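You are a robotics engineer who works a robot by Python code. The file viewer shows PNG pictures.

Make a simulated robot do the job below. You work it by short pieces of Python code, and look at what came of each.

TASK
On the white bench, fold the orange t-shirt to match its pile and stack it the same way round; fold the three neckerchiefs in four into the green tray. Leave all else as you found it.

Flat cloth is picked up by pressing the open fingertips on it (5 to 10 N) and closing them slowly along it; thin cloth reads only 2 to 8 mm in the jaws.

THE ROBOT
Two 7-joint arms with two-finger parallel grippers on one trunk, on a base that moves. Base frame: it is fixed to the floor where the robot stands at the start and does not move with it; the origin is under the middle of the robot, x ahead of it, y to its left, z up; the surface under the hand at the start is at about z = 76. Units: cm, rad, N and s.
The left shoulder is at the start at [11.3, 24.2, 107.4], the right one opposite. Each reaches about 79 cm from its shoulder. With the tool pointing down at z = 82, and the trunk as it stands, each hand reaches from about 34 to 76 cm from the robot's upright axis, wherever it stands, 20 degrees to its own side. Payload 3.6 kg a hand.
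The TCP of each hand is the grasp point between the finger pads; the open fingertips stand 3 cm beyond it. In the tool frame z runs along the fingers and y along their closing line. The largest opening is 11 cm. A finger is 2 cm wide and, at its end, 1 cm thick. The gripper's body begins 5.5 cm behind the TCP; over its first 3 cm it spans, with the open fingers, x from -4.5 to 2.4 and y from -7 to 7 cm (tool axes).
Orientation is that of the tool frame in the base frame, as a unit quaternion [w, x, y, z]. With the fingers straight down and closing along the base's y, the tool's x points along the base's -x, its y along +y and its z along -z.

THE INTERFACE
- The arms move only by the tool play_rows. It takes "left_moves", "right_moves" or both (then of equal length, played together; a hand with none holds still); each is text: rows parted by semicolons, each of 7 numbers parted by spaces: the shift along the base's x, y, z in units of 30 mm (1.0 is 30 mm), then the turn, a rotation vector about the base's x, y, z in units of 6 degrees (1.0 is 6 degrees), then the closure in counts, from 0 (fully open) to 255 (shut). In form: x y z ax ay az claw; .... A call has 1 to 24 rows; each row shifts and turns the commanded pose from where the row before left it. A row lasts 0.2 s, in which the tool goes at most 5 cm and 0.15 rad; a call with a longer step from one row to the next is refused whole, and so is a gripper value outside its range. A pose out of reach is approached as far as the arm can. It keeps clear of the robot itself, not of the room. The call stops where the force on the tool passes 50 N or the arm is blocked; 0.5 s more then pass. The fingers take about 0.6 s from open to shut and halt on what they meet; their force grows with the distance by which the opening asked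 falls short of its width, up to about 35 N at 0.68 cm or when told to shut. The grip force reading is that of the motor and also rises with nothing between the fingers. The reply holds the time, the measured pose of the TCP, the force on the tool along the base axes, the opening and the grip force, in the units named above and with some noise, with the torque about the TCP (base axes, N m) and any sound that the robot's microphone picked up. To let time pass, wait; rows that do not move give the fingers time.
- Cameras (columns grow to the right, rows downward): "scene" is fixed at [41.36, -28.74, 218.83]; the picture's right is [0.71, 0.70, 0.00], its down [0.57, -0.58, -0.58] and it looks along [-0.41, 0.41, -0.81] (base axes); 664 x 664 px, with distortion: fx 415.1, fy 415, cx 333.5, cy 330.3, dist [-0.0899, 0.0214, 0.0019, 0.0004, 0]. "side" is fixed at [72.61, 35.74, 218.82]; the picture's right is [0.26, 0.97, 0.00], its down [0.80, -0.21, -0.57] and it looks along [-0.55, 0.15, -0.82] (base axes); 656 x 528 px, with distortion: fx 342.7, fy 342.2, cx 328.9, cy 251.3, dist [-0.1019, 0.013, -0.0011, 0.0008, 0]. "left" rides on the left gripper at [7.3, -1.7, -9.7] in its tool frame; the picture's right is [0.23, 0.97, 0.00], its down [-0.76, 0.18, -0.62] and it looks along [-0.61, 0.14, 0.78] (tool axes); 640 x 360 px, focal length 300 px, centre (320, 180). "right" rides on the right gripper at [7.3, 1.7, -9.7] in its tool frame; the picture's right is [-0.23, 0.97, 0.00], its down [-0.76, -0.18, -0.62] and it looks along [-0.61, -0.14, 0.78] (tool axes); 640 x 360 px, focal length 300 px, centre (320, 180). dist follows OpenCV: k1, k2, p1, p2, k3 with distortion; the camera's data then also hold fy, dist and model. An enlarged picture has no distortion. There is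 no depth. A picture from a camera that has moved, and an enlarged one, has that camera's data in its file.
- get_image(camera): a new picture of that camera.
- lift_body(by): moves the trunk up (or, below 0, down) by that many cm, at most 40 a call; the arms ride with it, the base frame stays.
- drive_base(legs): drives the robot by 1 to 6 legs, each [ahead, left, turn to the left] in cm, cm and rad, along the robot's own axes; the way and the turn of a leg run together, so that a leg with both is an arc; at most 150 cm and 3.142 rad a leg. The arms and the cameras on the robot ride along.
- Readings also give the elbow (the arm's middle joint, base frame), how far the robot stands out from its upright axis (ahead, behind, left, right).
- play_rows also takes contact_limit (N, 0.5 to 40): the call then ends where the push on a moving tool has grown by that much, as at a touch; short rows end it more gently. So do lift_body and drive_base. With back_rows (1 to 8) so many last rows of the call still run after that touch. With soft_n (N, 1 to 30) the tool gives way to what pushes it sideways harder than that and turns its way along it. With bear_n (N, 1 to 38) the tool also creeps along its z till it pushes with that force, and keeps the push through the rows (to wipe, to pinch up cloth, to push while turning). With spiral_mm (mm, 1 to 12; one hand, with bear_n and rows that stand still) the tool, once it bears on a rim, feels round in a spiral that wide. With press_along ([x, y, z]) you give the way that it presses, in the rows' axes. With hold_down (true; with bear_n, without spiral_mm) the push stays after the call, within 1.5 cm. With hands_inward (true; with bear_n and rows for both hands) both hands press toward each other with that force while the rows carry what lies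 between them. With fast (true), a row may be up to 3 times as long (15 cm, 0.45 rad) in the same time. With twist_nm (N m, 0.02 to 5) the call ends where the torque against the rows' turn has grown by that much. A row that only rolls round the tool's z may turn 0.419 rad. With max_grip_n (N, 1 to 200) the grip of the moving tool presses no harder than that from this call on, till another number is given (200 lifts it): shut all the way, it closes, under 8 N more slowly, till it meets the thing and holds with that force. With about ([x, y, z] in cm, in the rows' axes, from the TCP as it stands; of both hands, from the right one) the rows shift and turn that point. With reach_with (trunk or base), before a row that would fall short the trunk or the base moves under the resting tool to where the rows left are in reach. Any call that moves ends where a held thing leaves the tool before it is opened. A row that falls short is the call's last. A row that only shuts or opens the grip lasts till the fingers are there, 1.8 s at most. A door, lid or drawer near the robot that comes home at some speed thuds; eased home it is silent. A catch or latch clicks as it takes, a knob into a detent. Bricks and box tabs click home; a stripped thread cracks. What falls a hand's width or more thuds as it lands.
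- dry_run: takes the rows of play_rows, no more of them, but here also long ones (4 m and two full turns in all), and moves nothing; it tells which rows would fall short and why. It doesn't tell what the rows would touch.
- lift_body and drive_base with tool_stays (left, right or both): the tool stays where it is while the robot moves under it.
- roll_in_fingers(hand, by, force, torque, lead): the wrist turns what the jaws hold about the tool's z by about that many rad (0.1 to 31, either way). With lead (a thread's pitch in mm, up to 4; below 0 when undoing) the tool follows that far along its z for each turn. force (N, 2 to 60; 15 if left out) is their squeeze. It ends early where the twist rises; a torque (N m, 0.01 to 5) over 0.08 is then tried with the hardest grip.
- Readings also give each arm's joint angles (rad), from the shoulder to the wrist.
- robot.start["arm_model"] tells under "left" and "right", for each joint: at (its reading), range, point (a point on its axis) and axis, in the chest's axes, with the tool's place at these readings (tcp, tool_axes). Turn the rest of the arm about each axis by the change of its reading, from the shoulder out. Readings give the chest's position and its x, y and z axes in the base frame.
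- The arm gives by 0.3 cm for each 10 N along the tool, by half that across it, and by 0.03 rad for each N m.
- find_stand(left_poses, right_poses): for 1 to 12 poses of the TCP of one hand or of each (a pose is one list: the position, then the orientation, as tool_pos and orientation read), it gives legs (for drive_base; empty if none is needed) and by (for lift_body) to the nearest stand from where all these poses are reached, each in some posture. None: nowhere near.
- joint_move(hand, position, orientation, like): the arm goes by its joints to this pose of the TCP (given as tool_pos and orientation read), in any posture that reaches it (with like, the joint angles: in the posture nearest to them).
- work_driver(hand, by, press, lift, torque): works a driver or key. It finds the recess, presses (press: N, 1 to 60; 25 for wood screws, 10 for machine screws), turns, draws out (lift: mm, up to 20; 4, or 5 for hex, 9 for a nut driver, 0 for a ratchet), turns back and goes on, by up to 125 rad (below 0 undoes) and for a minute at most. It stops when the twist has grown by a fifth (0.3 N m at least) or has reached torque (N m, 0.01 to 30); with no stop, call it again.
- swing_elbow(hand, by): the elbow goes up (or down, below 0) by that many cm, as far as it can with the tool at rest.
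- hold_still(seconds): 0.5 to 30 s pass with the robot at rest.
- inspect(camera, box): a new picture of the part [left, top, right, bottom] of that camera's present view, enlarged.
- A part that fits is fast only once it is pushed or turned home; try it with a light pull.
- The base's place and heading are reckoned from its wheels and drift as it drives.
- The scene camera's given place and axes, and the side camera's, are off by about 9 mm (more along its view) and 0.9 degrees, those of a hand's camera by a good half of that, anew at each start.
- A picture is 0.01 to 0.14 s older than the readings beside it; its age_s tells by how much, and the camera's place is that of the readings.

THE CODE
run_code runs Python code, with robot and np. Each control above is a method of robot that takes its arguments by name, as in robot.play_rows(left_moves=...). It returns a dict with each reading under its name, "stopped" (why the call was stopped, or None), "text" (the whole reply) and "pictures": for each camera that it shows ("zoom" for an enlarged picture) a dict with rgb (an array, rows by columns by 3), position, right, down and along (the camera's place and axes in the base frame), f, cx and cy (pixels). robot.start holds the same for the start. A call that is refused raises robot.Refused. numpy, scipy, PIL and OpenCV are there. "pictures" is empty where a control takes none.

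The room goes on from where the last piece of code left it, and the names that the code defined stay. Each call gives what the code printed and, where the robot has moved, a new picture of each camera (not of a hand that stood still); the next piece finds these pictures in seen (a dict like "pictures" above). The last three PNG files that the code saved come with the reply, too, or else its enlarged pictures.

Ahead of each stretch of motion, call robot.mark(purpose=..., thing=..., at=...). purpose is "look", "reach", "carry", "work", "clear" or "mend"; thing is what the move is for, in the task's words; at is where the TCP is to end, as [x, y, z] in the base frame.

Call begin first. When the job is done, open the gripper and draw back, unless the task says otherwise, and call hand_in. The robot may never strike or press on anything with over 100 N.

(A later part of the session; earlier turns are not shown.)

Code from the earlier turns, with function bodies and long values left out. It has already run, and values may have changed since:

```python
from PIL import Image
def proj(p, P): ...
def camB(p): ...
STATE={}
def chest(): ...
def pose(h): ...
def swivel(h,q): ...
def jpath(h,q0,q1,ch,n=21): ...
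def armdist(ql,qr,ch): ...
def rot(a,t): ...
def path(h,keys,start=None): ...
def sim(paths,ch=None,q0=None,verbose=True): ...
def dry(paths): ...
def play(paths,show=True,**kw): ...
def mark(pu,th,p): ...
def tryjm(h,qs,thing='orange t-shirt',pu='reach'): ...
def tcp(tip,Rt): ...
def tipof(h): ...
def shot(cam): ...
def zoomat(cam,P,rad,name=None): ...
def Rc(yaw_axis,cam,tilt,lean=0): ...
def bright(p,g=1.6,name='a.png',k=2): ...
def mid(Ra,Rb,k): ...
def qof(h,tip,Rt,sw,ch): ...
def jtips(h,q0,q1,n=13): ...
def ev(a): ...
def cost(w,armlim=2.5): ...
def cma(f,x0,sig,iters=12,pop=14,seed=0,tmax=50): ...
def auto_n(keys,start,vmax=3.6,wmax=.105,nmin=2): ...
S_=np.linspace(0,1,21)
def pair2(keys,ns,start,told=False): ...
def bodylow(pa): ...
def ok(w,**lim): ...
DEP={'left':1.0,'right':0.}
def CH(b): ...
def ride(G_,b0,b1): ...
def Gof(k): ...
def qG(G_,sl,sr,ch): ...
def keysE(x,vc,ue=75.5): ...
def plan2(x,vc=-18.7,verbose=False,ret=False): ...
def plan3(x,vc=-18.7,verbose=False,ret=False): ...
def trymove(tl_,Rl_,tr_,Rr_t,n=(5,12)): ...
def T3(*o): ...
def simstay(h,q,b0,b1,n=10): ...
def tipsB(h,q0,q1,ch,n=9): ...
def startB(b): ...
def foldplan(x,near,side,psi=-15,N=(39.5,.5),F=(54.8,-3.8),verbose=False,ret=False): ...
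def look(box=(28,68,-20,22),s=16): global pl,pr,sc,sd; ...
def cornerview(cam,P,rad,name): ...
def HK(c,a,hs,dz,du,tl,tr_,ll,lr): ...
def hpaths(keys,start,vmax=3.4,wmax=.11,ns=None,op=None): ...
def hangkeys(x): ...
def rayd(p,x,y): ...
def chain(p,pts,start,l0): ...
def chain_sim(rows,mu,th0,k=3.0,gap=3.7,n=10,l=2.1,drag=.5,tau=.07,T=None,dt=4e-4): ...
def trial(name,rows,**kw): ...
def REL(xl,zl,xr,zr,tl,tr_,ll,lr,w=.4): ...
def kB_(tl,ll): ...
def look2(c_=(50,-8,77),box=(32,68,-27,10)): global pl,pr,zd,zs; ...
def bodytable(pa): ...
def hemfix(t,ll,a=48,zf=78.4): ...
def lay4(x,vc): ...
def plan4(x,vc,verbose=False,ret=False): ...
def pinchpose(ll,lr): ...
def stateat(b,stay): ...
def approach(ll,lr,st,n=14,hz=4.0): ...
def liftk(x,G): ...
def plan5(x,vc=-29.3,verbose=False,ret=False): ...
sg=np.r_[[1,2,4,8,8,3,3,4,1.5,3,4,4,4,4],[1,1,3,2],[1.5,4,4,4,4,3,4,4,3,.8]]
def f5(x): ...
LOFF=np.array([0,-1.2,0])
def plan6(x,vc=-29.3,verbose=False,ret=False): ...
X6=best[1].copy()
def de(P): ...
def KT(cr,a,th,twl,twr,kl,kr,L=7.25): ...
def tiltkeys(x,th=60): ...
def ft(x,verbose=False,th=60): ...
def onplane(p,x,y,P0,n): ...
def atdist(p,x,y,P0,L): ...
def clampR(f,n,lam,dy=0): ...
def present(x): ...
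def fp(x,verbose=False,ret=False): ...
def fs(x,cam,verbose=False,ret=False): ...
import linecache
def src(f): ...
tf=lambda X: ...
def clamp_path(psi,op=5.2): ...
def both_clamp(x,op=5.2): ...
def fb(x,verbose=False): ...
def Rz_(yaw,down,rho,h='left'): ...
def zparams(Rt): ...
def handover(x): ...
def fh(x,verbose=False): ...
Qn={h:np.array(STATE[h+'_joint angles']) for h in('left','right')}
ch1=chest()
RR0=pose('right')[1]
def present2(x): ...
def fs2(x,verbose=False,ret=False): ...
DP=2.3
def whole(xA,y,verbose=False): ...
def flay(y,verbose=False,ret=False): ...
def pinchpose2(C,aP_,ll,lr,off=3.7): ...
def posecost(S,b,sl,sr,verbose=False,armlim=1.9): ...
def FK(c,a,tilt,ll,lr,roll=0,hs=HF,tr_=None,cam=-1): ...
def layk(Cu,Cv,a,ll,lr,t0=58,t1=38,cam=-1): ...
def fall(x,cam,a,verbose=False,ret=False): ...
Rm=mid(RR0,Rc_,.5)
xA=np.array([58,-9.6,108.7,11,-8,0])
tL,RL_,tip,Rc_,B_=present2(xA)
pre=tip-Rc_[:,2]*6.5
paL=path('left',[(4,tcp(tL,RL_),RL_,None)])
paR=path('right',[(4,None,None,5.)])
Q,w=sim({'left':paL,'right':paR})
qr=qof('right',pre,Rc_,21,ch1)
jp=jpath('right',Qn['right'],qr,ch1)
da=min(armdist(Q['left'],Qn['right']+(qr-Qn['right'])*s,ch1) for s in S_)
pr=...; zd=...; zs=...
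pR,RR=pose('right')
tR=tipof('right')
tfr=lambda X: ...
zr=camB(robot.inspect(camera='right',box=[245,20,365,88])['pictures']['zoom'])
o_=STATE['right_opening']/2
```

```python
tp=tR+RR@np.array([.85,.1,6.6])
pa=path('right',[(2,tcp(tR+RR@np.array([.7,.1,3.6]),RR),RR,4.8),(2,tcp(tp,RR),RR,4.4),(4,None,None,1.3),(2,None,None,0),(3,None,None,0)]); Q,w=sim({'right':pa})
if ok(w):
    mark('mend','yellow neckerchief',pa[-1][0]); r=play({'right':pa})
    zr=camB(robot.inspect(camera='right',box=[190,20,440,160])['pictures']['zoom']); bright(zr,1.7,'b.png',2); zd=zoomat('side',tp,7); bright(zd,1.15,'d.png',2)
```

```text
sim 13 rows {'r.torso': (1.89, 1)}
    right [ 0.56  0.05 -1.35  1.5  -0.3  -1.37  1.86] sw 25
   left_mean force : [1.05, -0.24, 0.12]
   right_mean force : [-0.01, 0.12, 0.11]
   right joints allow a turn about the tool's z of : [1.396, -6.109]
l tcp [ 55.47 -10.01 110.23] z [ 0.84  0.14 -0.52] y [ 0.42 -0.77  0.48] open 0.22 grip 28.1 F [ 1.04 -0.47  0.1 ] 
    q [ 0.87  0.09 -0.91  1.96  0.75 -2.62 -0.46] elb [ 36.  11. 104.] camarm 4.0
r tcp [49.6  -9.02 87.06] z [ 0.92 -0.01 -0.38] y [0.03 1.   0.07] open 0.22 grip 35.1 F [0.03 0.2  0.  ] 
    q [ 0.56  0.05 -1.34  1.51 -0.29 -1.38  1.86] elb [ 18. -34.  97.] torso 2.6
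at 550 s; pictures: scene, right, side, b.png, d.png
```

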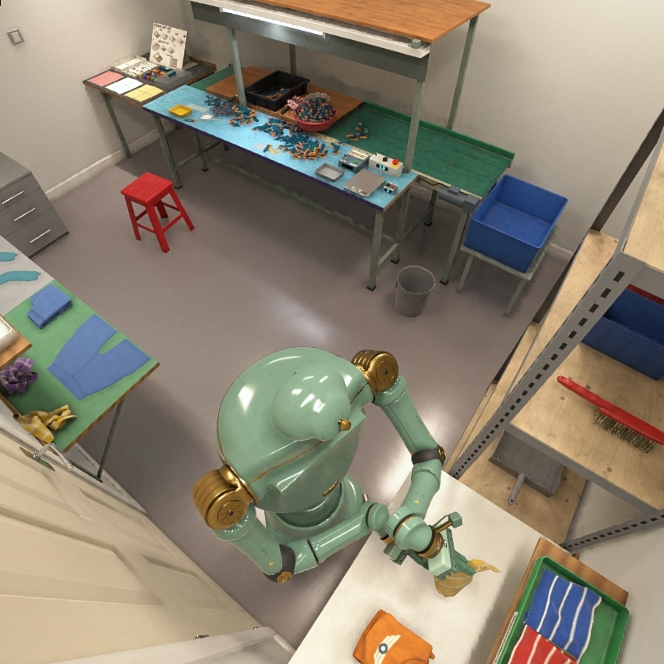

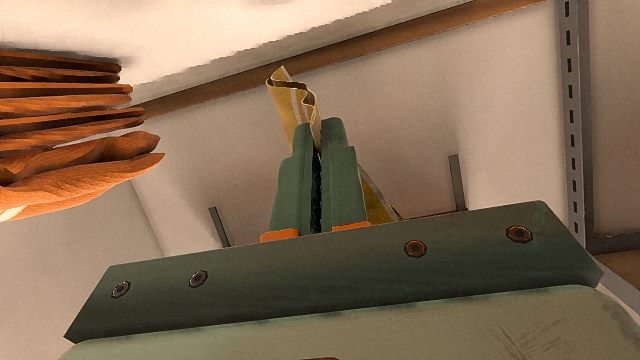

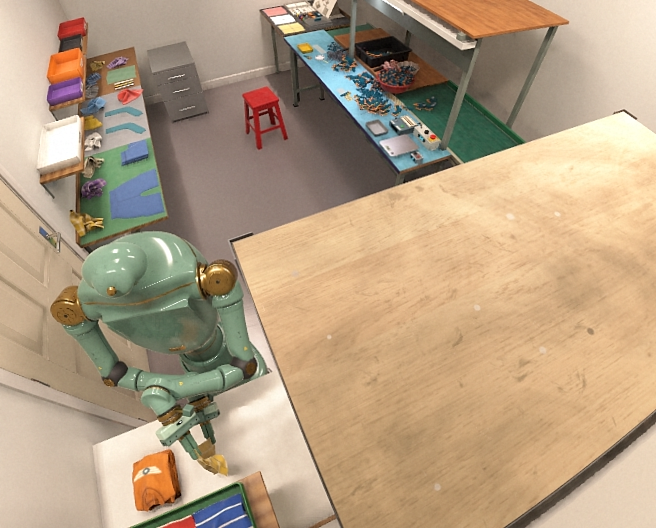

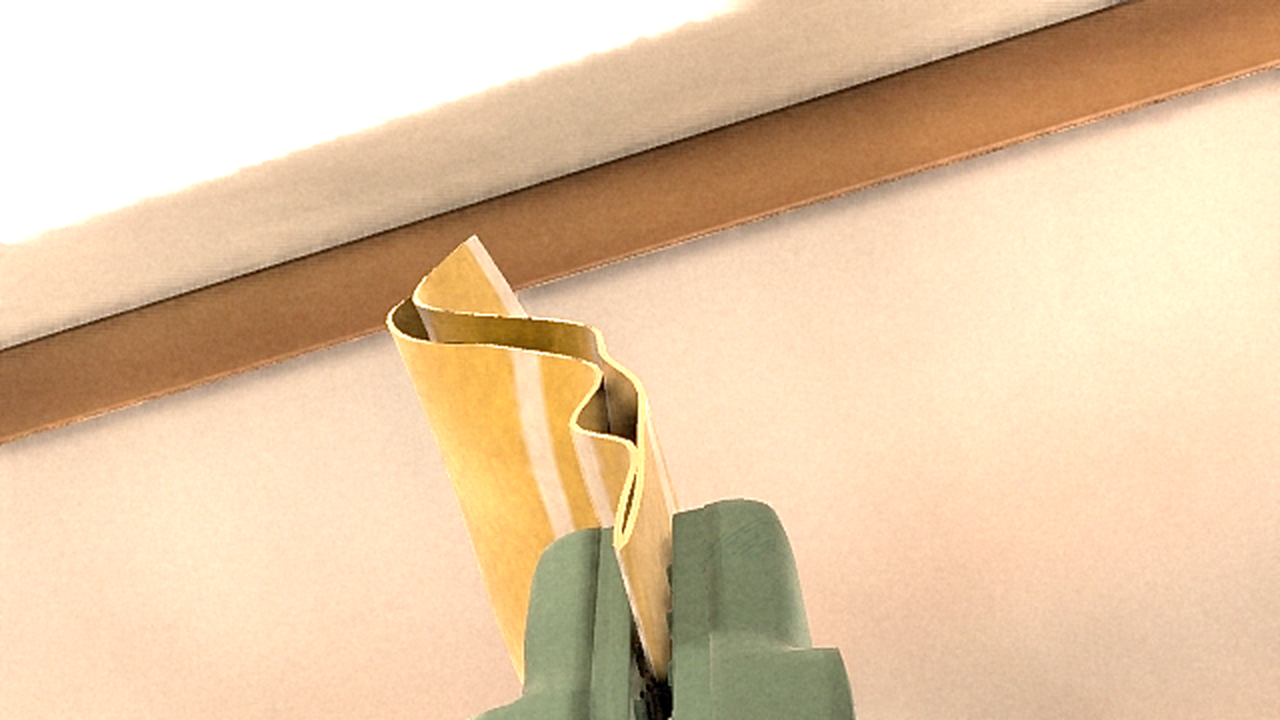

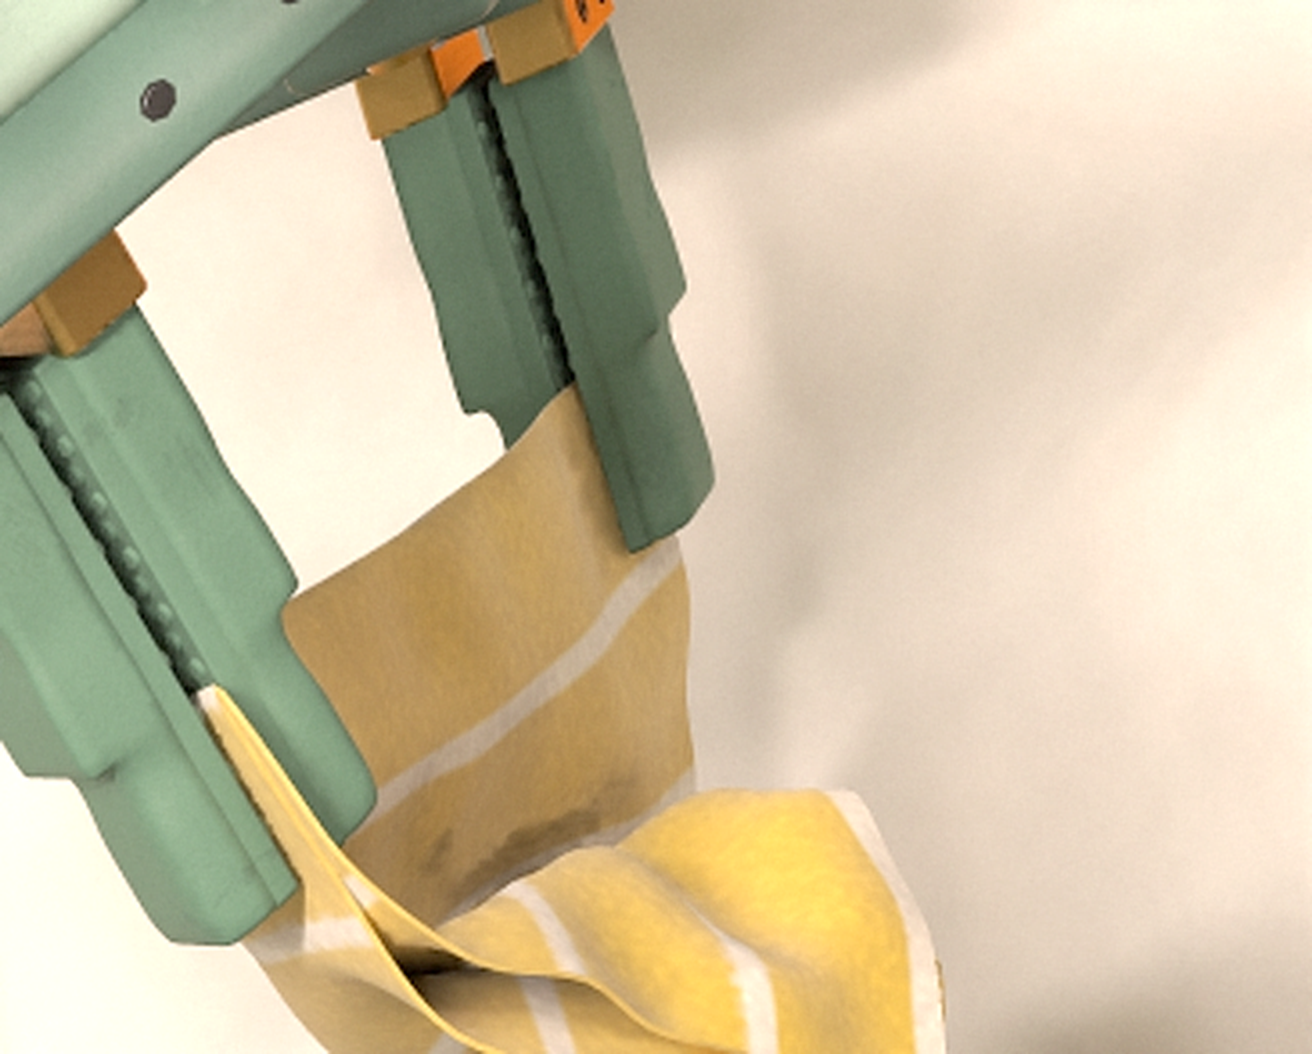

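```python
Qn={h:np.array(STATE[h+'_joint angles']) for h in('left','right')}; ch1=chest()
SA=(tipof('left'),tipof('right'),pose('left')[1],pose('right')[1]); HF=11.15
def FK(c,a,tilt,ll,lr,roll=0,hs=None,tr_=None,cam=-1):
    hs=HF if hs is None else hs
    d=np.array([np.cos(np.radians(a)),np.sin(np.radians(a)),0]); M=rot(d,np.radians(roll)); e=M@np.array(ev(a)); c=np.array(c,float)
    Rl=M@Rc(a,1,tilt,ll); Rr=M@Rc(a,cam,tilt if tr_ is None else tr_,lr)
    return (c+e*hs+DP*Rl[:,2]+LOFF,c-e*hs+DP*Rr[:,2],Rl,Rr)
def lkeys(x,a):
    Cu,Cv,ll,lr,mu,mv,mz,ma,mt,mll,t0,t1=x; return [FK([mu,mv,mz],ma,mt,mll,lr,roll=42,hs=HF+.15)]+layk(Cu,Cv,a,ll,lr,t0,t1)
def fl3(x,a,verbose=False):
    k=lkeys(x,a); pp=hpaths([k[0],k[1],k[3],k[5]],SA,vmax=6,wmax=.25); Q2,w=sim(pp,ch=ch1,q0=Qn,verbose=verbose); w=dict(w); w['l.table']=w['r.table']=(9,0)
    Cu,Cv,ll,lr,mu,mv,mz,ma,mt,mll,t0,t1=x
    return cost(w)+.01*(ll**2+lr**2)+.002*mll**2+.004*(Cu-51)**2+.001*(Cv+3)**2+.002*(mt-68)**2+.01*(mz-98)**2+.0005*max(0,swivel('right',Q2['right'])-70)**2+.003*(t0-58)**2+.01*(t1-39)**2+max(0,t1-42)**2
RL3={}
for a in(14,21,28):
    best,m,s=cma(lambda x:fl3(x,a),[52,-1,-4,-2,55,2,97,a/2-8,70,-6,58,39],[1.5,2,3,3,2,2.5,1.5,5,4,4,4,1.5],iters=24,pop=14,tmax=45); RL3[a]=best; print('a',a,round(best[0],2),best[1]); fl3(best[1],a,True)
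```

```text
a 14 1.16 [ 53.59  -0.53  -2.33  -3.84  53.93  -1.59  95.97  -6.28  72.16 -10.93  63.97  40.52]
sim 13 rows {'l.post': (3.15, 7), 'l.table': (3.88, 13), 'l.camarm': (3.08, 6), 'l.step': (-0.19, 1), 'l.turn': (-0.07, 5), 'r.table': (3.87, 13), 'r.torso': (3.36, 1), 'r.pile': (2.88, 12), 'r.step': (-0.64, 10), 'r.turn': (-0.08, 4)}
    left [ 0.21  0.68 -0.98  2.01  0.26 -1.67  0.47] sw 45
    right [ 1.17  0.11 -1.99  1.45  0.58 -1.18  0.34] sw 82
a 21 2.15 [ 48.99   0.67  -5.8   -1.24  54.52  -1.37  95.19  -8.09  68.75 -10.21  66.72  39.37]
sim 13 rows {'l.post': (3.09, 6), 'l.table': (4.48, 13), 'l.torso': (2.43, 13), 'l.camarm': (2.67, 7), 'l.step': (-0.11, 1), 'l.turn': (-0.08, 5), 'r.table': (4.06, 13), 'r.torso': (3.52, 1), 'r.pile': (3.29, 12), 'r.step': (-0.62, 10), 'r.turn': (-0.08, 4)}
    left [ 0.06  0.67 -0.97  2.11  0.18 -1.76  0.62] sw 30
    right [ 1.27  0.13 -2.13  1.57  0.54 -1.06  0.37] sw 91
a 28 4.03 [ 49.79   2.17 -12.38  -3.53  53.18  -2.59  92.91  -7.28  73.1  -10.95  68.8   39.86]
sim 13 rows {'l.post': (2.99, 6), 'l.table': (4.36, 13), 'l.torso': (2.09, 13), 'l.camarm': (2.77, 7), 'l.step': (-0.05, 10), 'l.turn': (-0.09, 8), 'r.table': (3.02, 3), 'r.torso': (3.53, 1), 'r.pile': (2.84, 13), 'r.step': (-0.61, 10), 'r.turn': (-0.09, 8)}
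    left [ 0.11  0.73 -1.07  2.12  0.15 -1.73  0.79] sw 35
    right [ 1.35  0.03 -2.23  1.46  0.53 -0.9   0.33] sw 100
at 550 s; pictures: none, as the robot has not moved
```

```python
HS=3.6
def plan7(x,C,aP_,verbose=False,ret=False,swing=None):
    b1_=(x[0],x[1],x[2]/100); c1=CH(b1_); S=pinchpose2(C,aP_,x[5],x[6]); ql=qof('left',S[0],S[2],x[3],c1); qr=qof('right',S[1],S[3],x[4],c1)
    if ql is None or qr is None: return 1e4
    G_=(S[0]-LOFF-DEP['left']*S[2][:,2],S[1]-DEP['right']*S[3][:,2],S[2],S[3])
    k1=liftk(x[:14],G_); pp=pair2(k1,auto_n(k1,G_,vmax=7.,wmax=.28),G_); Q,w=sim(pp,ch=c1,q0={'left':ql,'right':qr},verbose=verbose)
    y=x[14:]; b2=(y[0],y[1],y[2]/100); G2=ride(Gof(k1[-1]),b1_,b2); kE=lay4(np.r_[y[:4],0,y[4:],0],-29.3); kk=[kE[i] for i in(0,1,2,4,5,7)]; p2=pair2(kk,auto_n(kk,G2,vmax=7.,wmax=.28,nmin=1),G2); Q2,w2=sim(p2,ch=CH(b2),q0=Q,verbose=verbose)
    if ret: return S,k1,kE,b1_,b2,G2,Q
    w2=dict(w2); w=dict(w); c=(G2[0]+G2[1])/2
    for h in 'lr': w2[h+'.shelf']=(w2[h+'.shelf'][0]+.5,0); w[h+'.table']=(9,0)
    reg=max(0,y[0]-11.5)**2+max(0,x[0]-10)**2+.02*y[4]**2+.002*((y[1]+12)**2+(y[0]-6)**2)+.0005*(y[7]**2+y[5]**2+y[10]**2)+max(0,y[13]-62.5)**2+.003*y[12]**2+.01*max(0,74-y[9])**2+.01*max(0,y[9]-80)**2
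    reg+=.002*(x[7]-aP_-8)**2+.002*(x[11]-70)**2+.3*max(0,c[0]-62)**2+.01*max(0,abs(c[1]-y[3])-4)**2+.002*max(0,x[13]-33)**2+.004*max(0,y[3]+19)**2+.003*(x[5]-12)**2+.003*(x[6]-36)**2+.005*max(0,x[10]-np.degrees(b1_[2]-b2[2]))**2
    return cost(w,armlim=1.9)+cost(w2,armlim=1.9)+reg+max(0,1.8-min(bodylow(p2['left'][-4:]),bodylow(p2['right'][-4:])))**2*3
x0=np.r_[4,3,-24,18,5,9,36,-65,58,0,-12,69,-10,35,X6[7:]]; print(plan7(x0,(52,0),-74,True))
sg7=np.r_[2,3,6,7,6,4,3,5,2,3,5,4,4,4,np.array(sg[14:])*.6]
best,m,s=cma(lambda x:plan7(x,(52,0),-74),x0,sg7,iters=60,pop=20,tmax=150); print(round(best[0],2),best[1]); plan7(best[1],(52,0),-74,True); X7=best[1].copy()
```

```text
sim 9 rows {'l.post': (4.01, 1), 'l.torso': (2.0, 5), 'l.turn': (-0.06, 9), 'r.torso': (1.34, 1), 'r.camarm': (2.92, 5), 'r.step': (-0.06, 2), 'r.turn': (-0.07, 9), 'arms': (3.28, 1)}
    left [ 0.18  0.12 -0.35  2.18  0.2  -1.22 -0.9 ] sw 6
    right [ 0.79  0.37 -1.13  1.91  0.24 -0.92 -0.29] sw 45
sim 14 rows {'l.shelf': (3.17, 14), 'l.torso': (-1.19, 3), 'l.camarm': (3.76, 14), 'l.jl': (0.0, 14), 'l.step': (-4.31, 3), 'l.turn': (-0.06, 14), 'r.wall': (0.29, 1), 'r.shelf': (4.5, 13), 'r.camarm': (3.64, 4), 'r.step': (-4.28, 3), 'r.turn': (-0.06, 14), 'arms': (1.96, 4)}
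    left [ 1.36 -0.4   0.03  0.88  0.63 -2.   -0.5 ] sw -12
    right [ 1.57  0.13 -0.91  0.89  1.61 -1.88 -0.56] sw 52
27.74574481863317
0.84 [ -1.86   8.02 -32.73  28.06   7.52  12.57  39.   -59.73  52.58   0.86  -7.49  68.42  -4.37  30.98   7.06 -11.24 -18.76 -14.61  -0.56 -26.11   7.93 -21.28  11.48  78.1
  -4.72  22.06  -0.95  60.13]
sim 9 rows {'l.post': (3.61, 1), 'l.torso': (4.26, 5), 'l.camarm': (3.89, 8), 'l.turn': (-0.06, 9), 'r.torso': (1.5, 1), 'r.camarm': (3.58, 4), 'r.step': (-0.09, 2), 'r.turn': (-0.07, 6), 'arms': (2.95, 1)}
    left [ 0.36  0.25 -0.64  2.13 -0.01 -1.57 -0.3 ] sw 18
    right [ 0.75  0.32 -1.    1.83  0.46 -0.83 -0.65] sw 40
sim 14 rows {'l.shelf': (3.1, 14), 'l.torso': (1.78, 4), 'l.camarm': (3.36, 14), 'l.step': (-4.36, 3), 'l.turn': (-0.06, 14), 'r.wall': (3.48, 1), 'r.shelf': (4.51, 13), 'r.camarm': (3.76, 4), 'r.step': (-4.33, 3), 'r.turn': (-0.06, 14), 'arms': (1.91, 4)}
    left [ 1.38 -0.26 -0.32  0.87  0.96 -1.94 -0.34] sw 10
    right [ 1.49  0.09 -0.66  0.88  1.5  -1.98 -0.63] sw 37
at 550 s; pictures: none, as the robot has not moved
```

```python
aL=16
def fl4(x,verbose=False):
    k=lkeys(x,aL); pp=hpaths([k[0],k[1],k[3],k[5]],SA,vmax=4.6,wmax=.17); Q2,w=sim(pp,ch=ch1,q0=Qn,verbose=verbose); w=dict(w); w['l.table']=w['r.table']=(9,0)
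    Cu,Cv,ll,lr,mu,mv,mz,ma,mt,mll,t0,t1=x
    return cost(w)+4*max(0,3.1-w['l.camarm'][0])**2+4*max(0,3.1-w['l.post'][0])**2+.01*(ll**2+lr**2)+.002*mll**2+.01*(Cu-52)**2+.001*(Cv+1)**2+.002*(mt-68)**2+.03*(mz-98)**2+.0005*max(0,swivel('right',Q2['right'])-70)**2+.003*(t0-60)**2+.01*(t1-39)**2+max(0,t1-41)**2
best,m,s=cma(fl4,RL3[14][1],[1,1.5,2,2,1.5,2,1,4,3,3,3,1],iters=26,pop=14,tmax=70); XL=best[1].copy(); print(round(best[0],2),XL); fl4(XL,True)
k=lkeys(XL,aL); pp=hpaths(k[:2],SA,vmax=3.,wmax=.11); Q,w=sim(pp)
fd=lambda pp:[round(float(np.linalg.norm(a[0]+(3-DP)*a[1][:,2]-LOFF-b[0]-(3-DP)*b[1][:,2])),1) for a,b in zip(pp['left'],pp['right'])]
print(fd(pp)); print([round(float(b[0][2]),1) for b in pp['right']]); print([round(float(b[0][2]),1) for b in pp['left']]); dry(pp)
```

```text
1.72 [ 52.88  -0.73  -4.73  -5.32  53.41  -2.47  95.96  -5.71  73.04 -10.76  65.97  39.4 ]
sim 17 rows {'l.post': (3.2, 11), 'l.table': (4.04, 17), 'l.camarm': (2.95, 9), 'l.step': (-0.23, 14), 'r.table': (4.03, 17), 'r.torso': (3.23, 1), 'r.camarm': (4.97, 17), 'r.pile': (2.91, 16), 'r.step': (-0.63, 14), 'r.turn': (-0.0, 6)}
    left [ 0.21  0.69 -1.    2.03  0.27 -1.67  0.52] sw 44
    right [ 1.18  0.12 -2.    1.47  0.6  -1.18  0.31] sw 83
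sim 17 rows {'l.post': (3.34, 6), 'l.camarm': (2.87, 14), 'r.table': (4.96, 3), 'r.torso': (3.03, 1)}
    left [ 0.43  0.79 -0.94  2.03  0.07 -1.63  0.45] sw 61
    right [ 1.29  0.   -1.88  1.23  0.23 -1.05  0.43] sw 85
[23.8, 23.4, 23.1, 22.9, 22.8, 22.7, 22.7, 22.7, 22.7, 22.6, 22.5, 22.3, 22.1, 22.0, 21.9, 21.9, 22.0, 22.3]
[87.1, 87.1, 87.2, 87.3, 87.4, 87.6, 87.9, 88.1, 88.3, 88.6, 88.9, 89.3, 89.7, 90.3, 90.8, 91.5, 92.1, 92.8]
[110.2, 109.8, 109.3, 108.7, 108.0, 107.3, 106.5, 105.6, 104.7, 103.8, 102.7, 101.6, 100.4, 99.0, 97.6, 96.0, 94.4, 92.8]
dry: every row is in reach
at 550 s; pictures: scene, side
```

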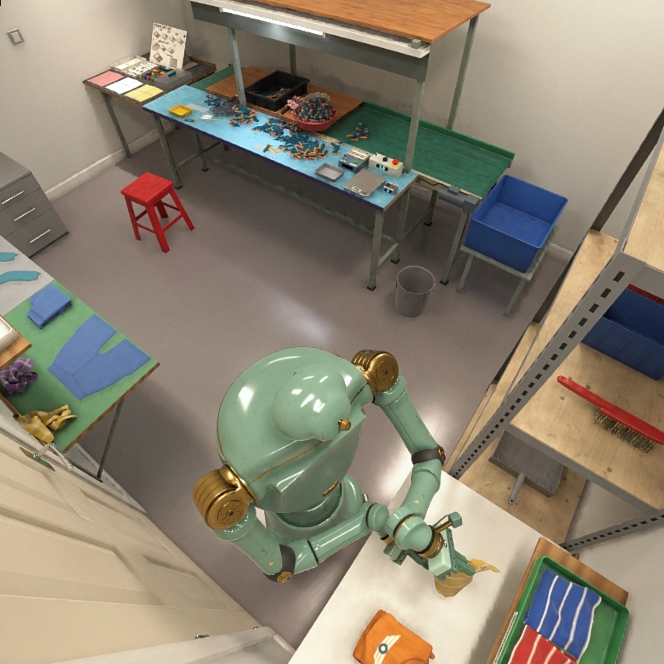

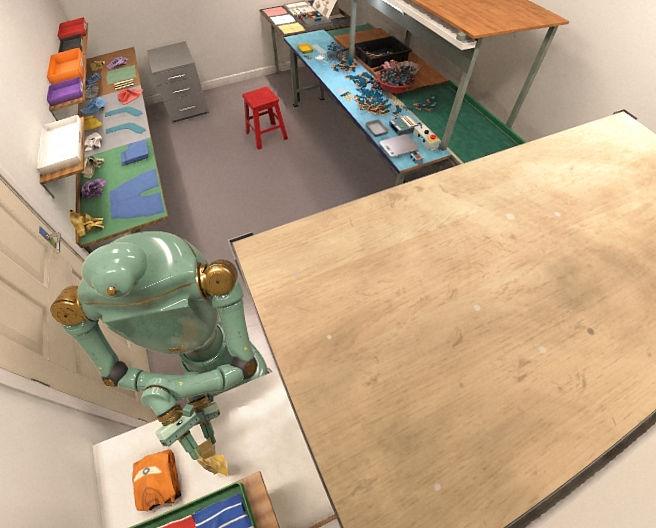

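```python
k=lkeys(XL,aL); m_=k[0]; fl_=m_[0]-LOFF-DP*m_[2][:,2]; fr_=m_[1]-DP*m_[3][:,2]
fr2=fr_+[0,-2.4,3.2]; fr2=fl_+(fr2-fl_)/np.linalg.norm(fr2-fl_)*22.6
k0=(m_[0],fr2+DP*m_[3][:,2],m_[2],m_[3]); pp=hpaths([k0,k[1]],SA,vmax=3.,wmax=.11); Q,w=sim(pp); print(fd(pp)); print([round(float(b[0][2]),1) for b in pp['right']])
if ok(w) and max(fd(pp)[2:])<23.5:
    mark('mend','yellow neckerchief',pp['right'][-1][0]); r=play(pp)
    c_=(tipof('left')+tipof('right'))/2-[0,0,5]; zs=zoomat('scene',c_,17); bright(zs,1.1,'s.png',2); zd=zoomat('side',c_,16); bright(zd,1.15,'d.png',2); pl=shot('left'); pr=shot('right')
    Image.fromarray((np.clip(np.vstack([pl['rgb'],pr['rgb']])/255*1.5,0,1)**.8*255).astype(np.uint8)).resize((1120,1260),Image.LANCZOS).save('h.png')
```

```text
sim 17 rows {'l.post': (3.34, 6), 'l.camarm': (2.87, 14), 'r.torso': (3.41, 1), 'r.camarm': (4.98, 12)}
    left [ 0.43  0.79 -0.94  2.03  0.07 -1.63  0.45] sw 61
    right [ 1.29  0.   -1.88  1.23  0.23 -1.04  0.43] sw 85
[23.8, 22.8, 22.1, 21.7, 21.6, 21.6, 21.8, 22.1, 22.3, 22.6, 22.8, 22.9, 22.9, 22.9, 22.8, 22.7, 22.5, 22.3]
[87.1, 87.8, 88.5, 89.1, 89.7, 90.3, 90.8, 91.2, 91.5, 91.8, 92.0, 92.2, 92.3, 92.5, 92.6, 92.7, 92.8, 92.8]
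   left joints allow a turn about the tool's z of : [4.538, -3.316]
   right joints allow a turn about the tool's z of : [3.142, -4.014]
l tcp [56.56 10.73 92.76] z [ 0.9   0.18 -0.41] y [0.39 0.11 0.91] open 0.22 grip 28.1 F [ 0.97 -0.26  0.3 ] 
    q [ 0.44  0.79 -0.94  2.03  0.07 -1.64  0.45] elb [ 26.  33. 103.] camarm 3.2
r tcp [62.74 -9.46 92.74] z [ 0.9   0.16 -0.41] y [-0.4  -0.11 -0.91] open 0.22 grip 35.2 F [ 0.13  0.18 -0.1 ] 
    q [ 1.29  0.   -1.87  1.23  0.23 -1.04  0.42] elb [ 33. -35. 112.] camarm 5.6
at 555 s; pictures: scene, right, left, side, s.png, d.png, h.png
```

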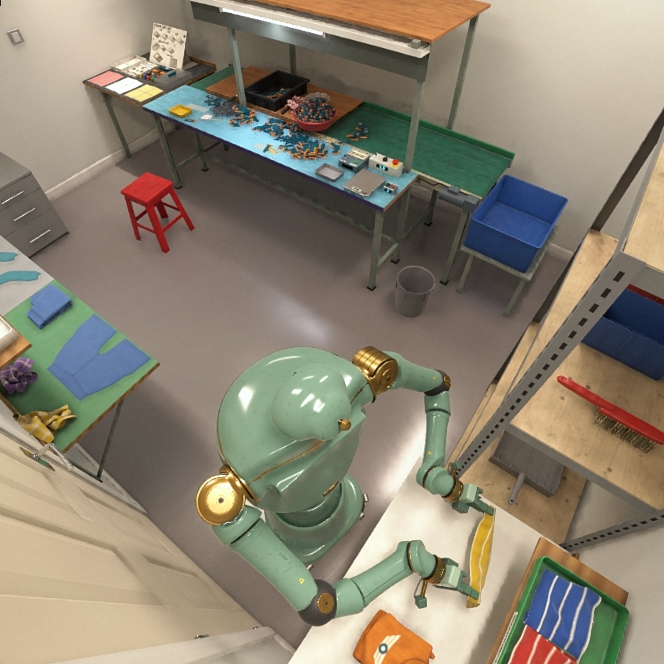

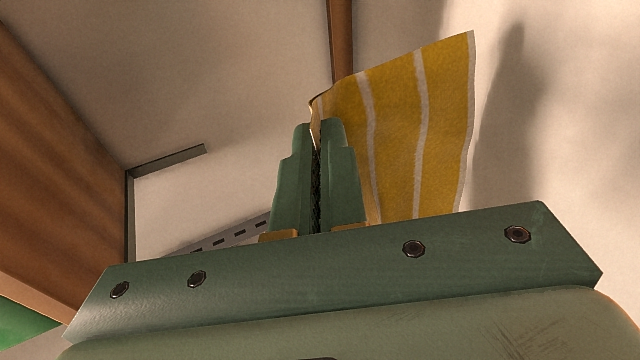

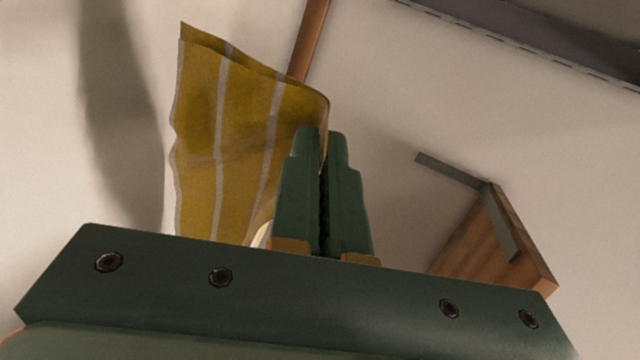

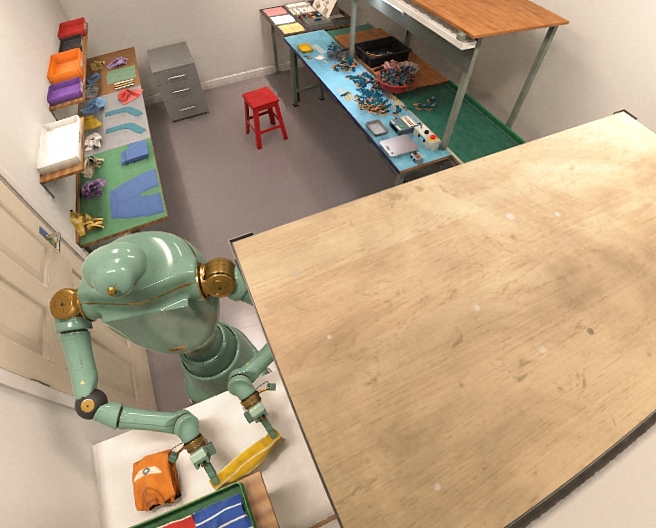

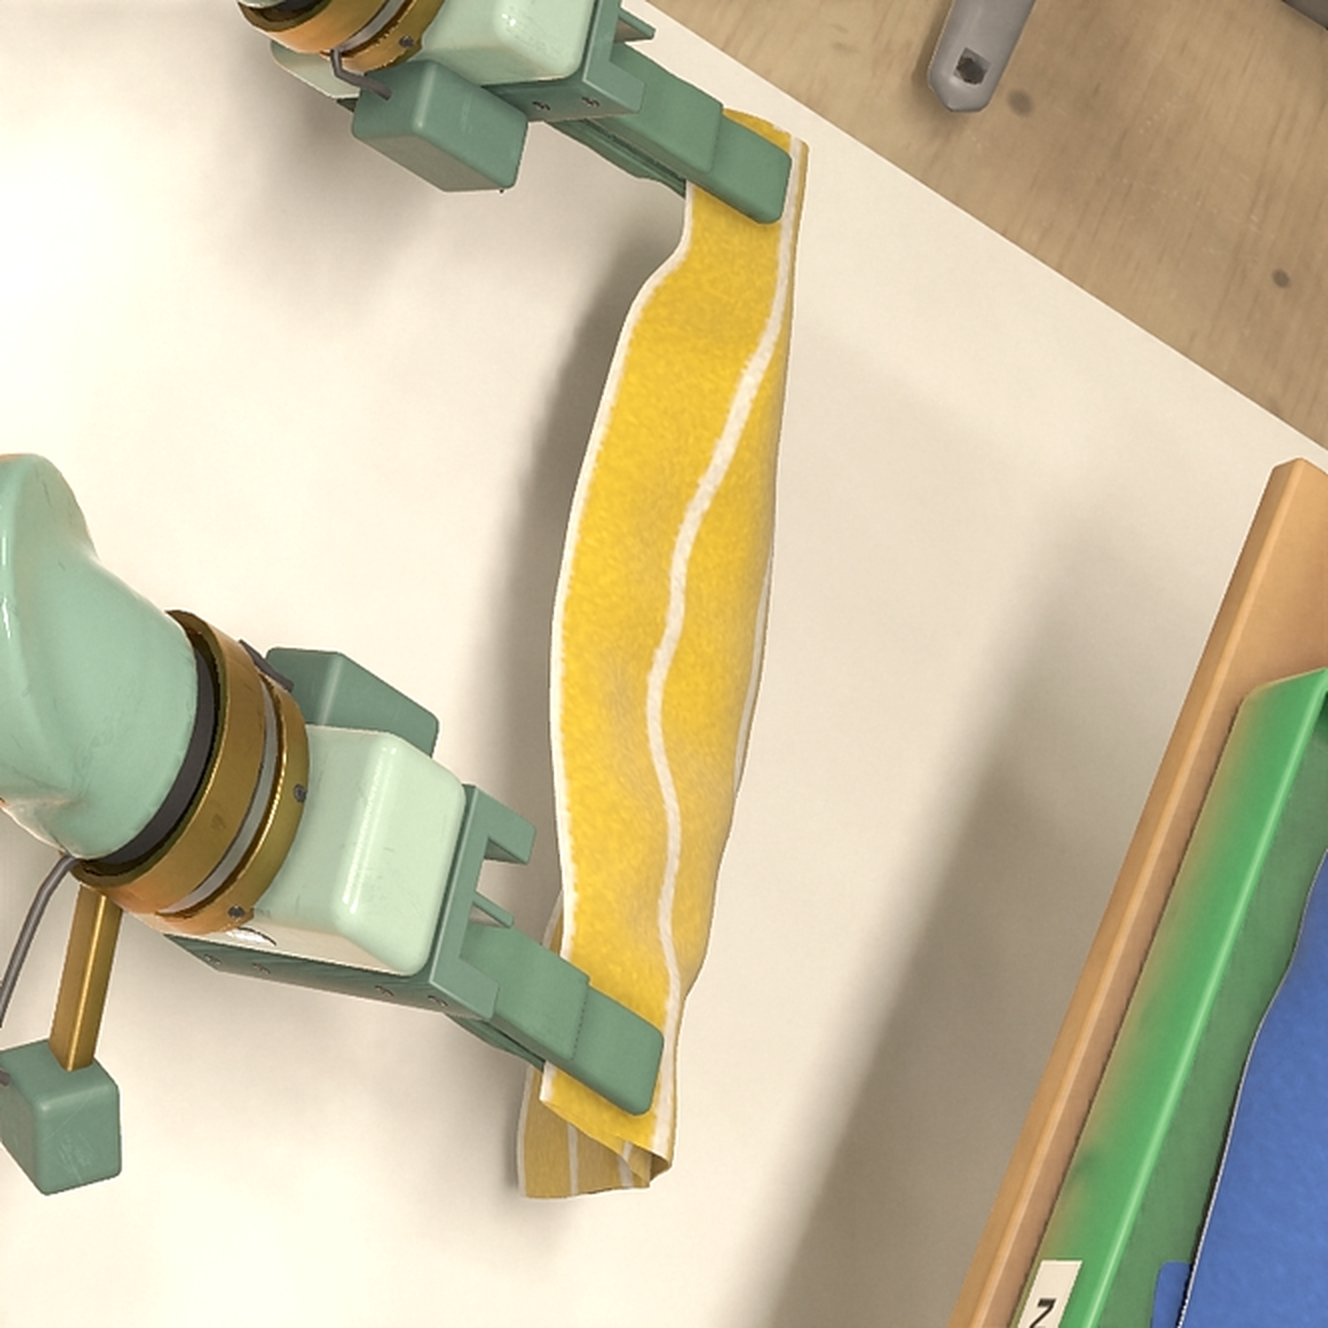

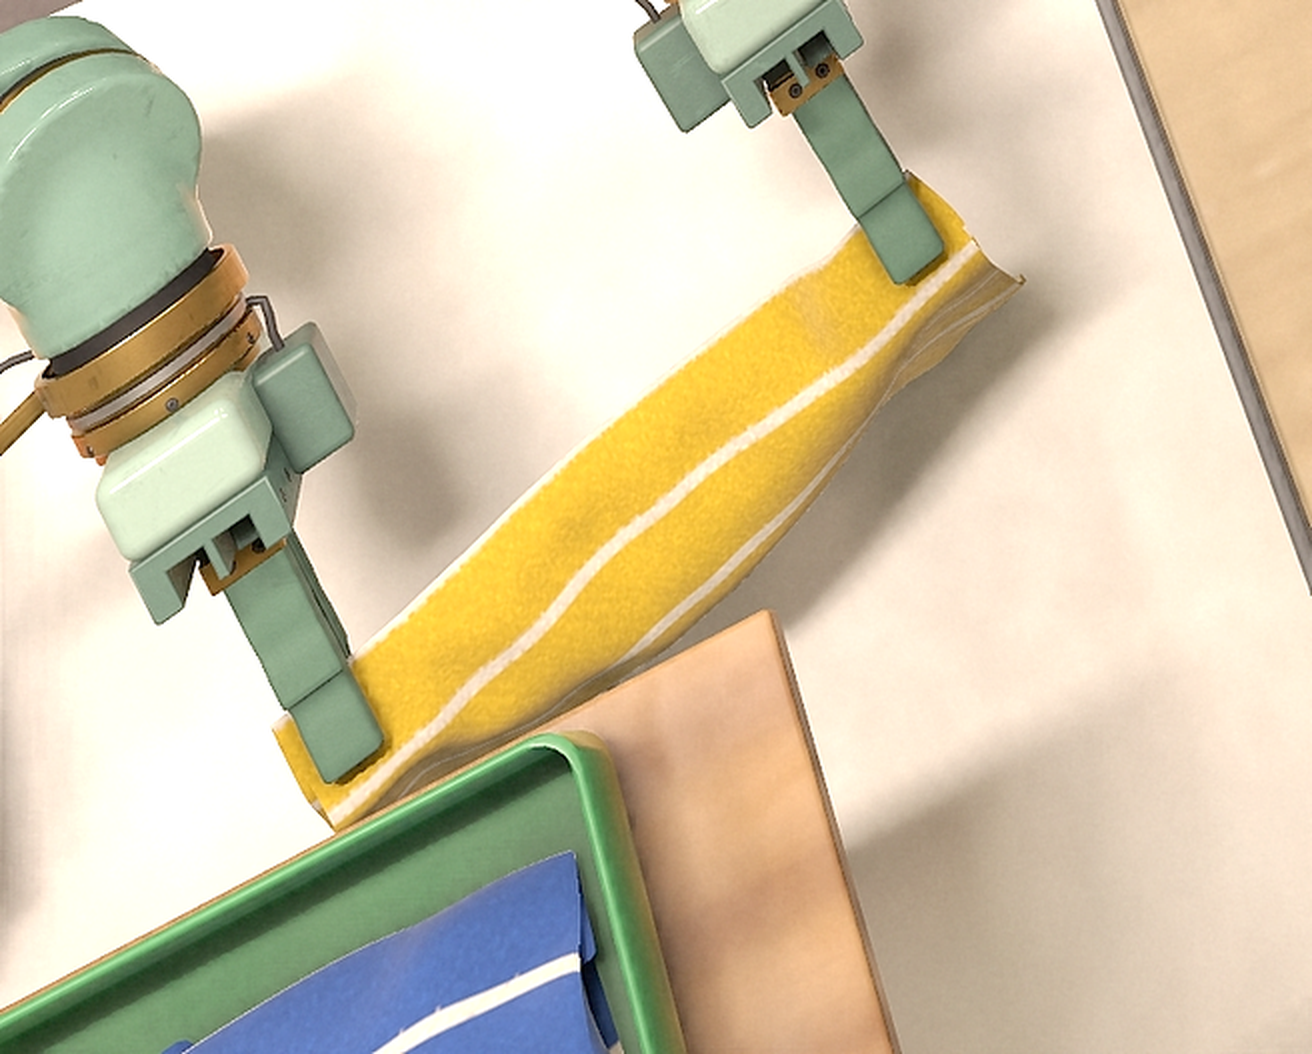

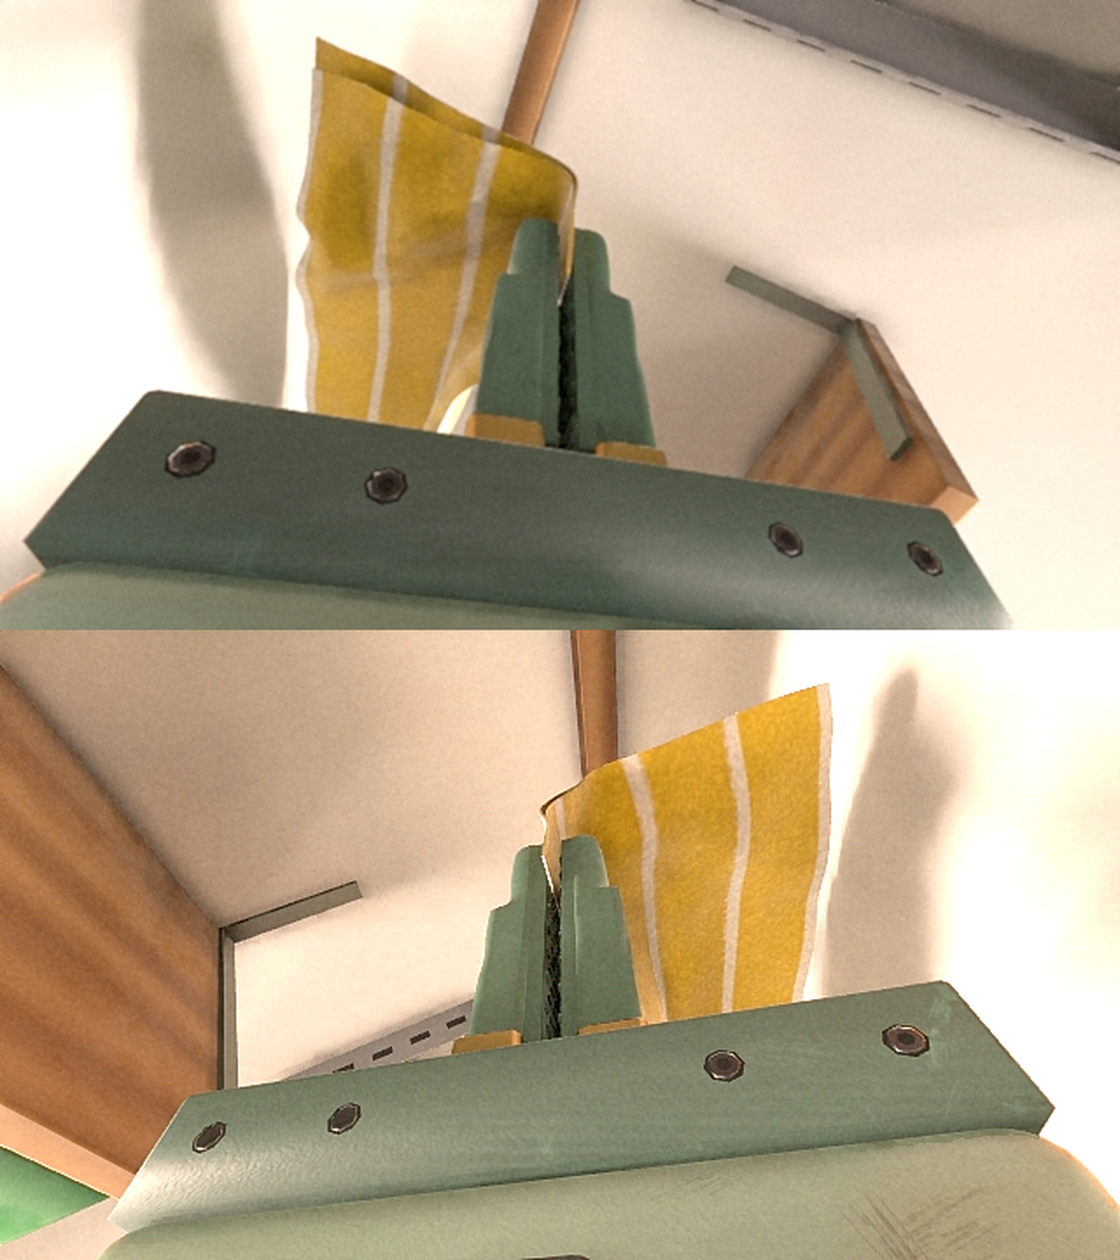

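```python
pl2=dict(pl); pl2['position']=pl['position']-LOFF; k_=2/1.75
dd=np.array([np.cos(np.radians(aL)),np.sin(np.radians(aL)),0]); ee=np.array(ev(aL)); S1=(tipof('left'),tipof('right'),pose('left')[1],pose('right')[1]); Fc=(S1[0]-LOFF-DP*S1[2][:,2]+S1[1]-DP*S1[3][:,2])/2
de_=lambda X:np.round([(X-Fc)@dd,(X-Fc)@ee,X[2]-76.5],1)
X,e=T3((pr,829*k_,(684-630)*k_),(zs,523,1195)); print('right corner',de_(X),e)
X,e=T3((pr,731*k_,(714-630)*k_),(zs,577,1193)); print('right s7',de_(X),e)
X,e=T3((pr,632*k_,(756-630)*k_),(zs,625,1183)); print('right s6',de_(X),e)
X,e=T3((pl2,317*k_,38*k_),(zd,1023,278)); print('left corner (upper layer)',de_(X),e)
print('tips',de_(S1[0]-LOFF),de_(S1[1]))
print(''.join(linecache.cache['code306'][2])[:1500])
```

```text
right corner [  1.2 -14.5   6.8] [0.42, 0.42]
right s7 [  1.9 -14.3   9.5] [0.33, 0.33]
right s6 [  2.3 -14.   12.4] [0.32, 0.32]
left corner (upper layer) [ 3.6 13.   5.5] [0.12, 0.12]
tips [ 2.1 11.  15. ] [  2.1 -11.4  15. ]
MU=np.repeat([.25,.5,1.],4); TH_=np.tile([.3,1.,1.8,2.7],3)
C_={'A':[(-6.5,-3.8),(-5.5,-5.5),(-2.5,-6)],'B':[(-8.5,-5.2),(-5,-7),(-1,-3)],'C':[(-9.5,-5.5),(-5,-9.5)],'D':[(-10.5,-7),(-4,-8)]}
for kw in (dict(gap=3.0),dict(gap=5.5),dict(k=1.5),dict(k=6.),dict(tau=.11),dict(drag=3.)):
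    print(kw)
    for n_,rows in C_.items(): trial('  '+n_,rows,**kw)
at 555 s; pictures: none, as the robot has not moved
```

```python
MU=np.repeat([.25,.5,1.],4); TH_=np.tile([0.,.5,1.,1.8],3)
C_={'slow':[(-1.5,-1.6)]*8,'n1':[(-3,-3.9),(-3.6,-3.4),(-3.6,-3),(-2.5,-2.6)],'n2':[(-1,-3.5),(-3.7,-3.2),(-3.7,-3.2),(-3.5,-2.8)],'f1':[(-5,-7),(-5.5,-4),(-2.5,-2)],'f2':[(-7,-9),(-5,-3.5)],'f3':[(0,-4),(-6.5,-5),(-5,-3.6)],'f4':[(0,-4),(-8,-5.5),(-4,-3.2)],'f5':[(2,-4),(-7,-5),(-5,-3.6)]}
def trial2(name,rows,**kw):
    X,fl=chain_sim(np.array(rows,float),MU,TH_,n=6,l=1.7,**kw); e=X[:,-1]-X[:,-2]
    print(name.ljust(6),'flare',fl[:4].round(0),'| ok',''.join('+' if v>1 else '-' for v in e[:,0]),'edge-hand',(X[:,-1,0]-X[:,0,0]).round(1))
for kw in(dict(gap=5.5,k=3),dict(gap=6.8,k=3),dict(gap=6.,k=8)):
    print(kw)
    for n_,rows in C_.items(): trial2(n_,rows,**kw)
```

```text
{'gap': 5.5, 'k': 3}
slow   flare [-0. 11. 23. 42.] | ok ++--++--++-- edge-hand [6.4 8.4 2.2 2.7 5.6 8.2 5.4 4.  5.6 7.8 6.4 5.5]
n1     flare [-0. 11. 23. 42.] | ok -+++-++--++- edge-hand [-1.1  7.6  8.8  8.7 -0.1  8.3  7.9  3.9  1.6  8.8  7.8  5.6]
n2     flare [-0. 11. 23. 42.] | ok ++--+++-++++ edge-hand [6.4 8.3 3.1 2.4 6.1 8.9 8.9 5.  6.8 9.1 8.9 7.9]
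f1     flare [-0. 11. 23. 42.] | ok +++-+++-++++ edge-hand [8.4 9.  8.4 2.5 6.4 9.  9.  5.5 7.2 9.2 9.3 9.2]
f2     flare [-0. 11. 23. 42.] | ok ++++++++++++ edge-hand [7.3 7.8 8.1 8.4 7.8 5.6 8.5 8.8 7.3 5.9 8.7 8.9]
f3     flare [-0. 11. 23. 42.] | ok +++-++++++++ edge-hand [8.7 8.2 7.9 4.6 7.3 8.8 8.7 8.8 7.3 9.  9.  9. ]
f4     flare [-0. 11. 23. 42.] | ok ++++++++++++ edge-hand [7.9 8.5 8.1 8.2 8.5 8.8 8.6 8.8 8.2 9.1 9.1 9. ]
f5     flare [-0. 11. 23. 42.] | ok ++++++++++++ edge-hand [7.9 7.9 8.1 7.7 8.8 8.8 8.7 8.5 9.1 9.  9.  9. ]
{'gap': 6.8, 'k': 3}
slow   flare [-0. 11. 23. 42.] | ok ---------+-- edge-hand [-0.1  0.5  1.7  2.   1.8  5.   4.2  3.   2.4  6.1  4.6  3.5]
n1     flare [-0. 11. 23. 42.] | ok -----+---+-- edge-hand [-3.5  1.   1.2  2.   1.3  7.2  4.1  2.7  1.7  7.6  5.1  3.6]
n2     flare [-0. 11. 23. 42.] | ok -----+---++- edge-hand [-2.9  4.   1.   1.   1.1  6.9  4.8  2.9  1.5  7.3  6.7  4.7]
f1     flare [-0. 11. 23. 42.] | ok ++--+++-+++- edge-hand [ 4.8  5.3  0.3 -0.4  5.1  6.6  7.5  2.7  5.6  7.1  8.2  5.2]
f2     flare [-0. 11. 23. 42.] | ok +++-++++++++ edge-hand [5.4 5.  6.7 1.2 4.9 4.2 7.  7.3 5.3 4.5 7.3 7.6]
f3     flare [-0. 11. 23. 42.] | ok +++-++++++++ edge-hand [6.7 6.8 6.6 1.8 6.5 6.9 7.3 7.1 6.9 7.  7.9 7.8]
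f4     flare [-0. 11. 23. 42.] | ok ++++++++++++ edge-hand [5.8 6.3 6.7 7.2 6.6 6.  7.3 7.5 7.4 6.6 7.9 7.9]
f5     flare [-0. 11. 23. 42.] | ok +++-++++++++ edge-hand [5.7 6.2 6.3 2.4 6.6 6.7 7.1 7.1 7.5 7.3 7.9 7.8]
{'gap': 6.0, 'k': 8}
slow   flare [-0. 16. 33. 63.] | ok +---+---+--- edge-hand [ 8.5 -2.7  1.5  2.7  5.9  5.7  4.4  2.8  5.6  6.   5.   3.2]
n1     flare [-0. 16. 33. 63.] | ok -----+---+-- edge-hand [-3.5  0.5  1.   2.7 -0.3  8.4  3.4  3.   2.3  7.9  5.3  3.3]
n2     flare [-0. 16. 33. 63.] | ok ++--++--+++- edge-hand [8.3 8.4 0.5 2.2 7.1 8.2 5.3 3.2 6.9 8.7 7.7 4.2]
f1     flare [-0. 16. 33. 63.] | ok ++--+++-+++- edge-hand [8.7 8.5 0.1 1.3 7.5 8.8 8.7 3.4 7.9 9.  8.9 5.1]
f2     flare [-0. 16. 33. 63.] | ok +++-+++-++++ edge-hand [7.9 8.3 8.  1.6 6.6 8.4 8.3 3.6 6.7 8.6 8.5 7.5]
f3     flare [-0. 16. 33. 63.] | ok +++-+++-++++ edge-hand [8.6 8.3 7.8 2.8 7.9 8.5 8.5 5.1 8.1 8.8 8.5 8.3]
f4     flare [-0. 16. 33. 63.] | ok +++-+++-++++ edge-hand [8.2 8.5 8.3 2.8 8.6 8.6 8.6 5.4 8.6 8.8 8.6 8.5]
f5     flare [-0. 16. 33. 63.] | ok +++-+++-++++ edge-hand [8.1 8.4 8.1 3.  8.7 8.5 8.5 5.8 8.9 8.7 8.6 8.4]
at 555 s; pictures: none, as the robot has not moved
```

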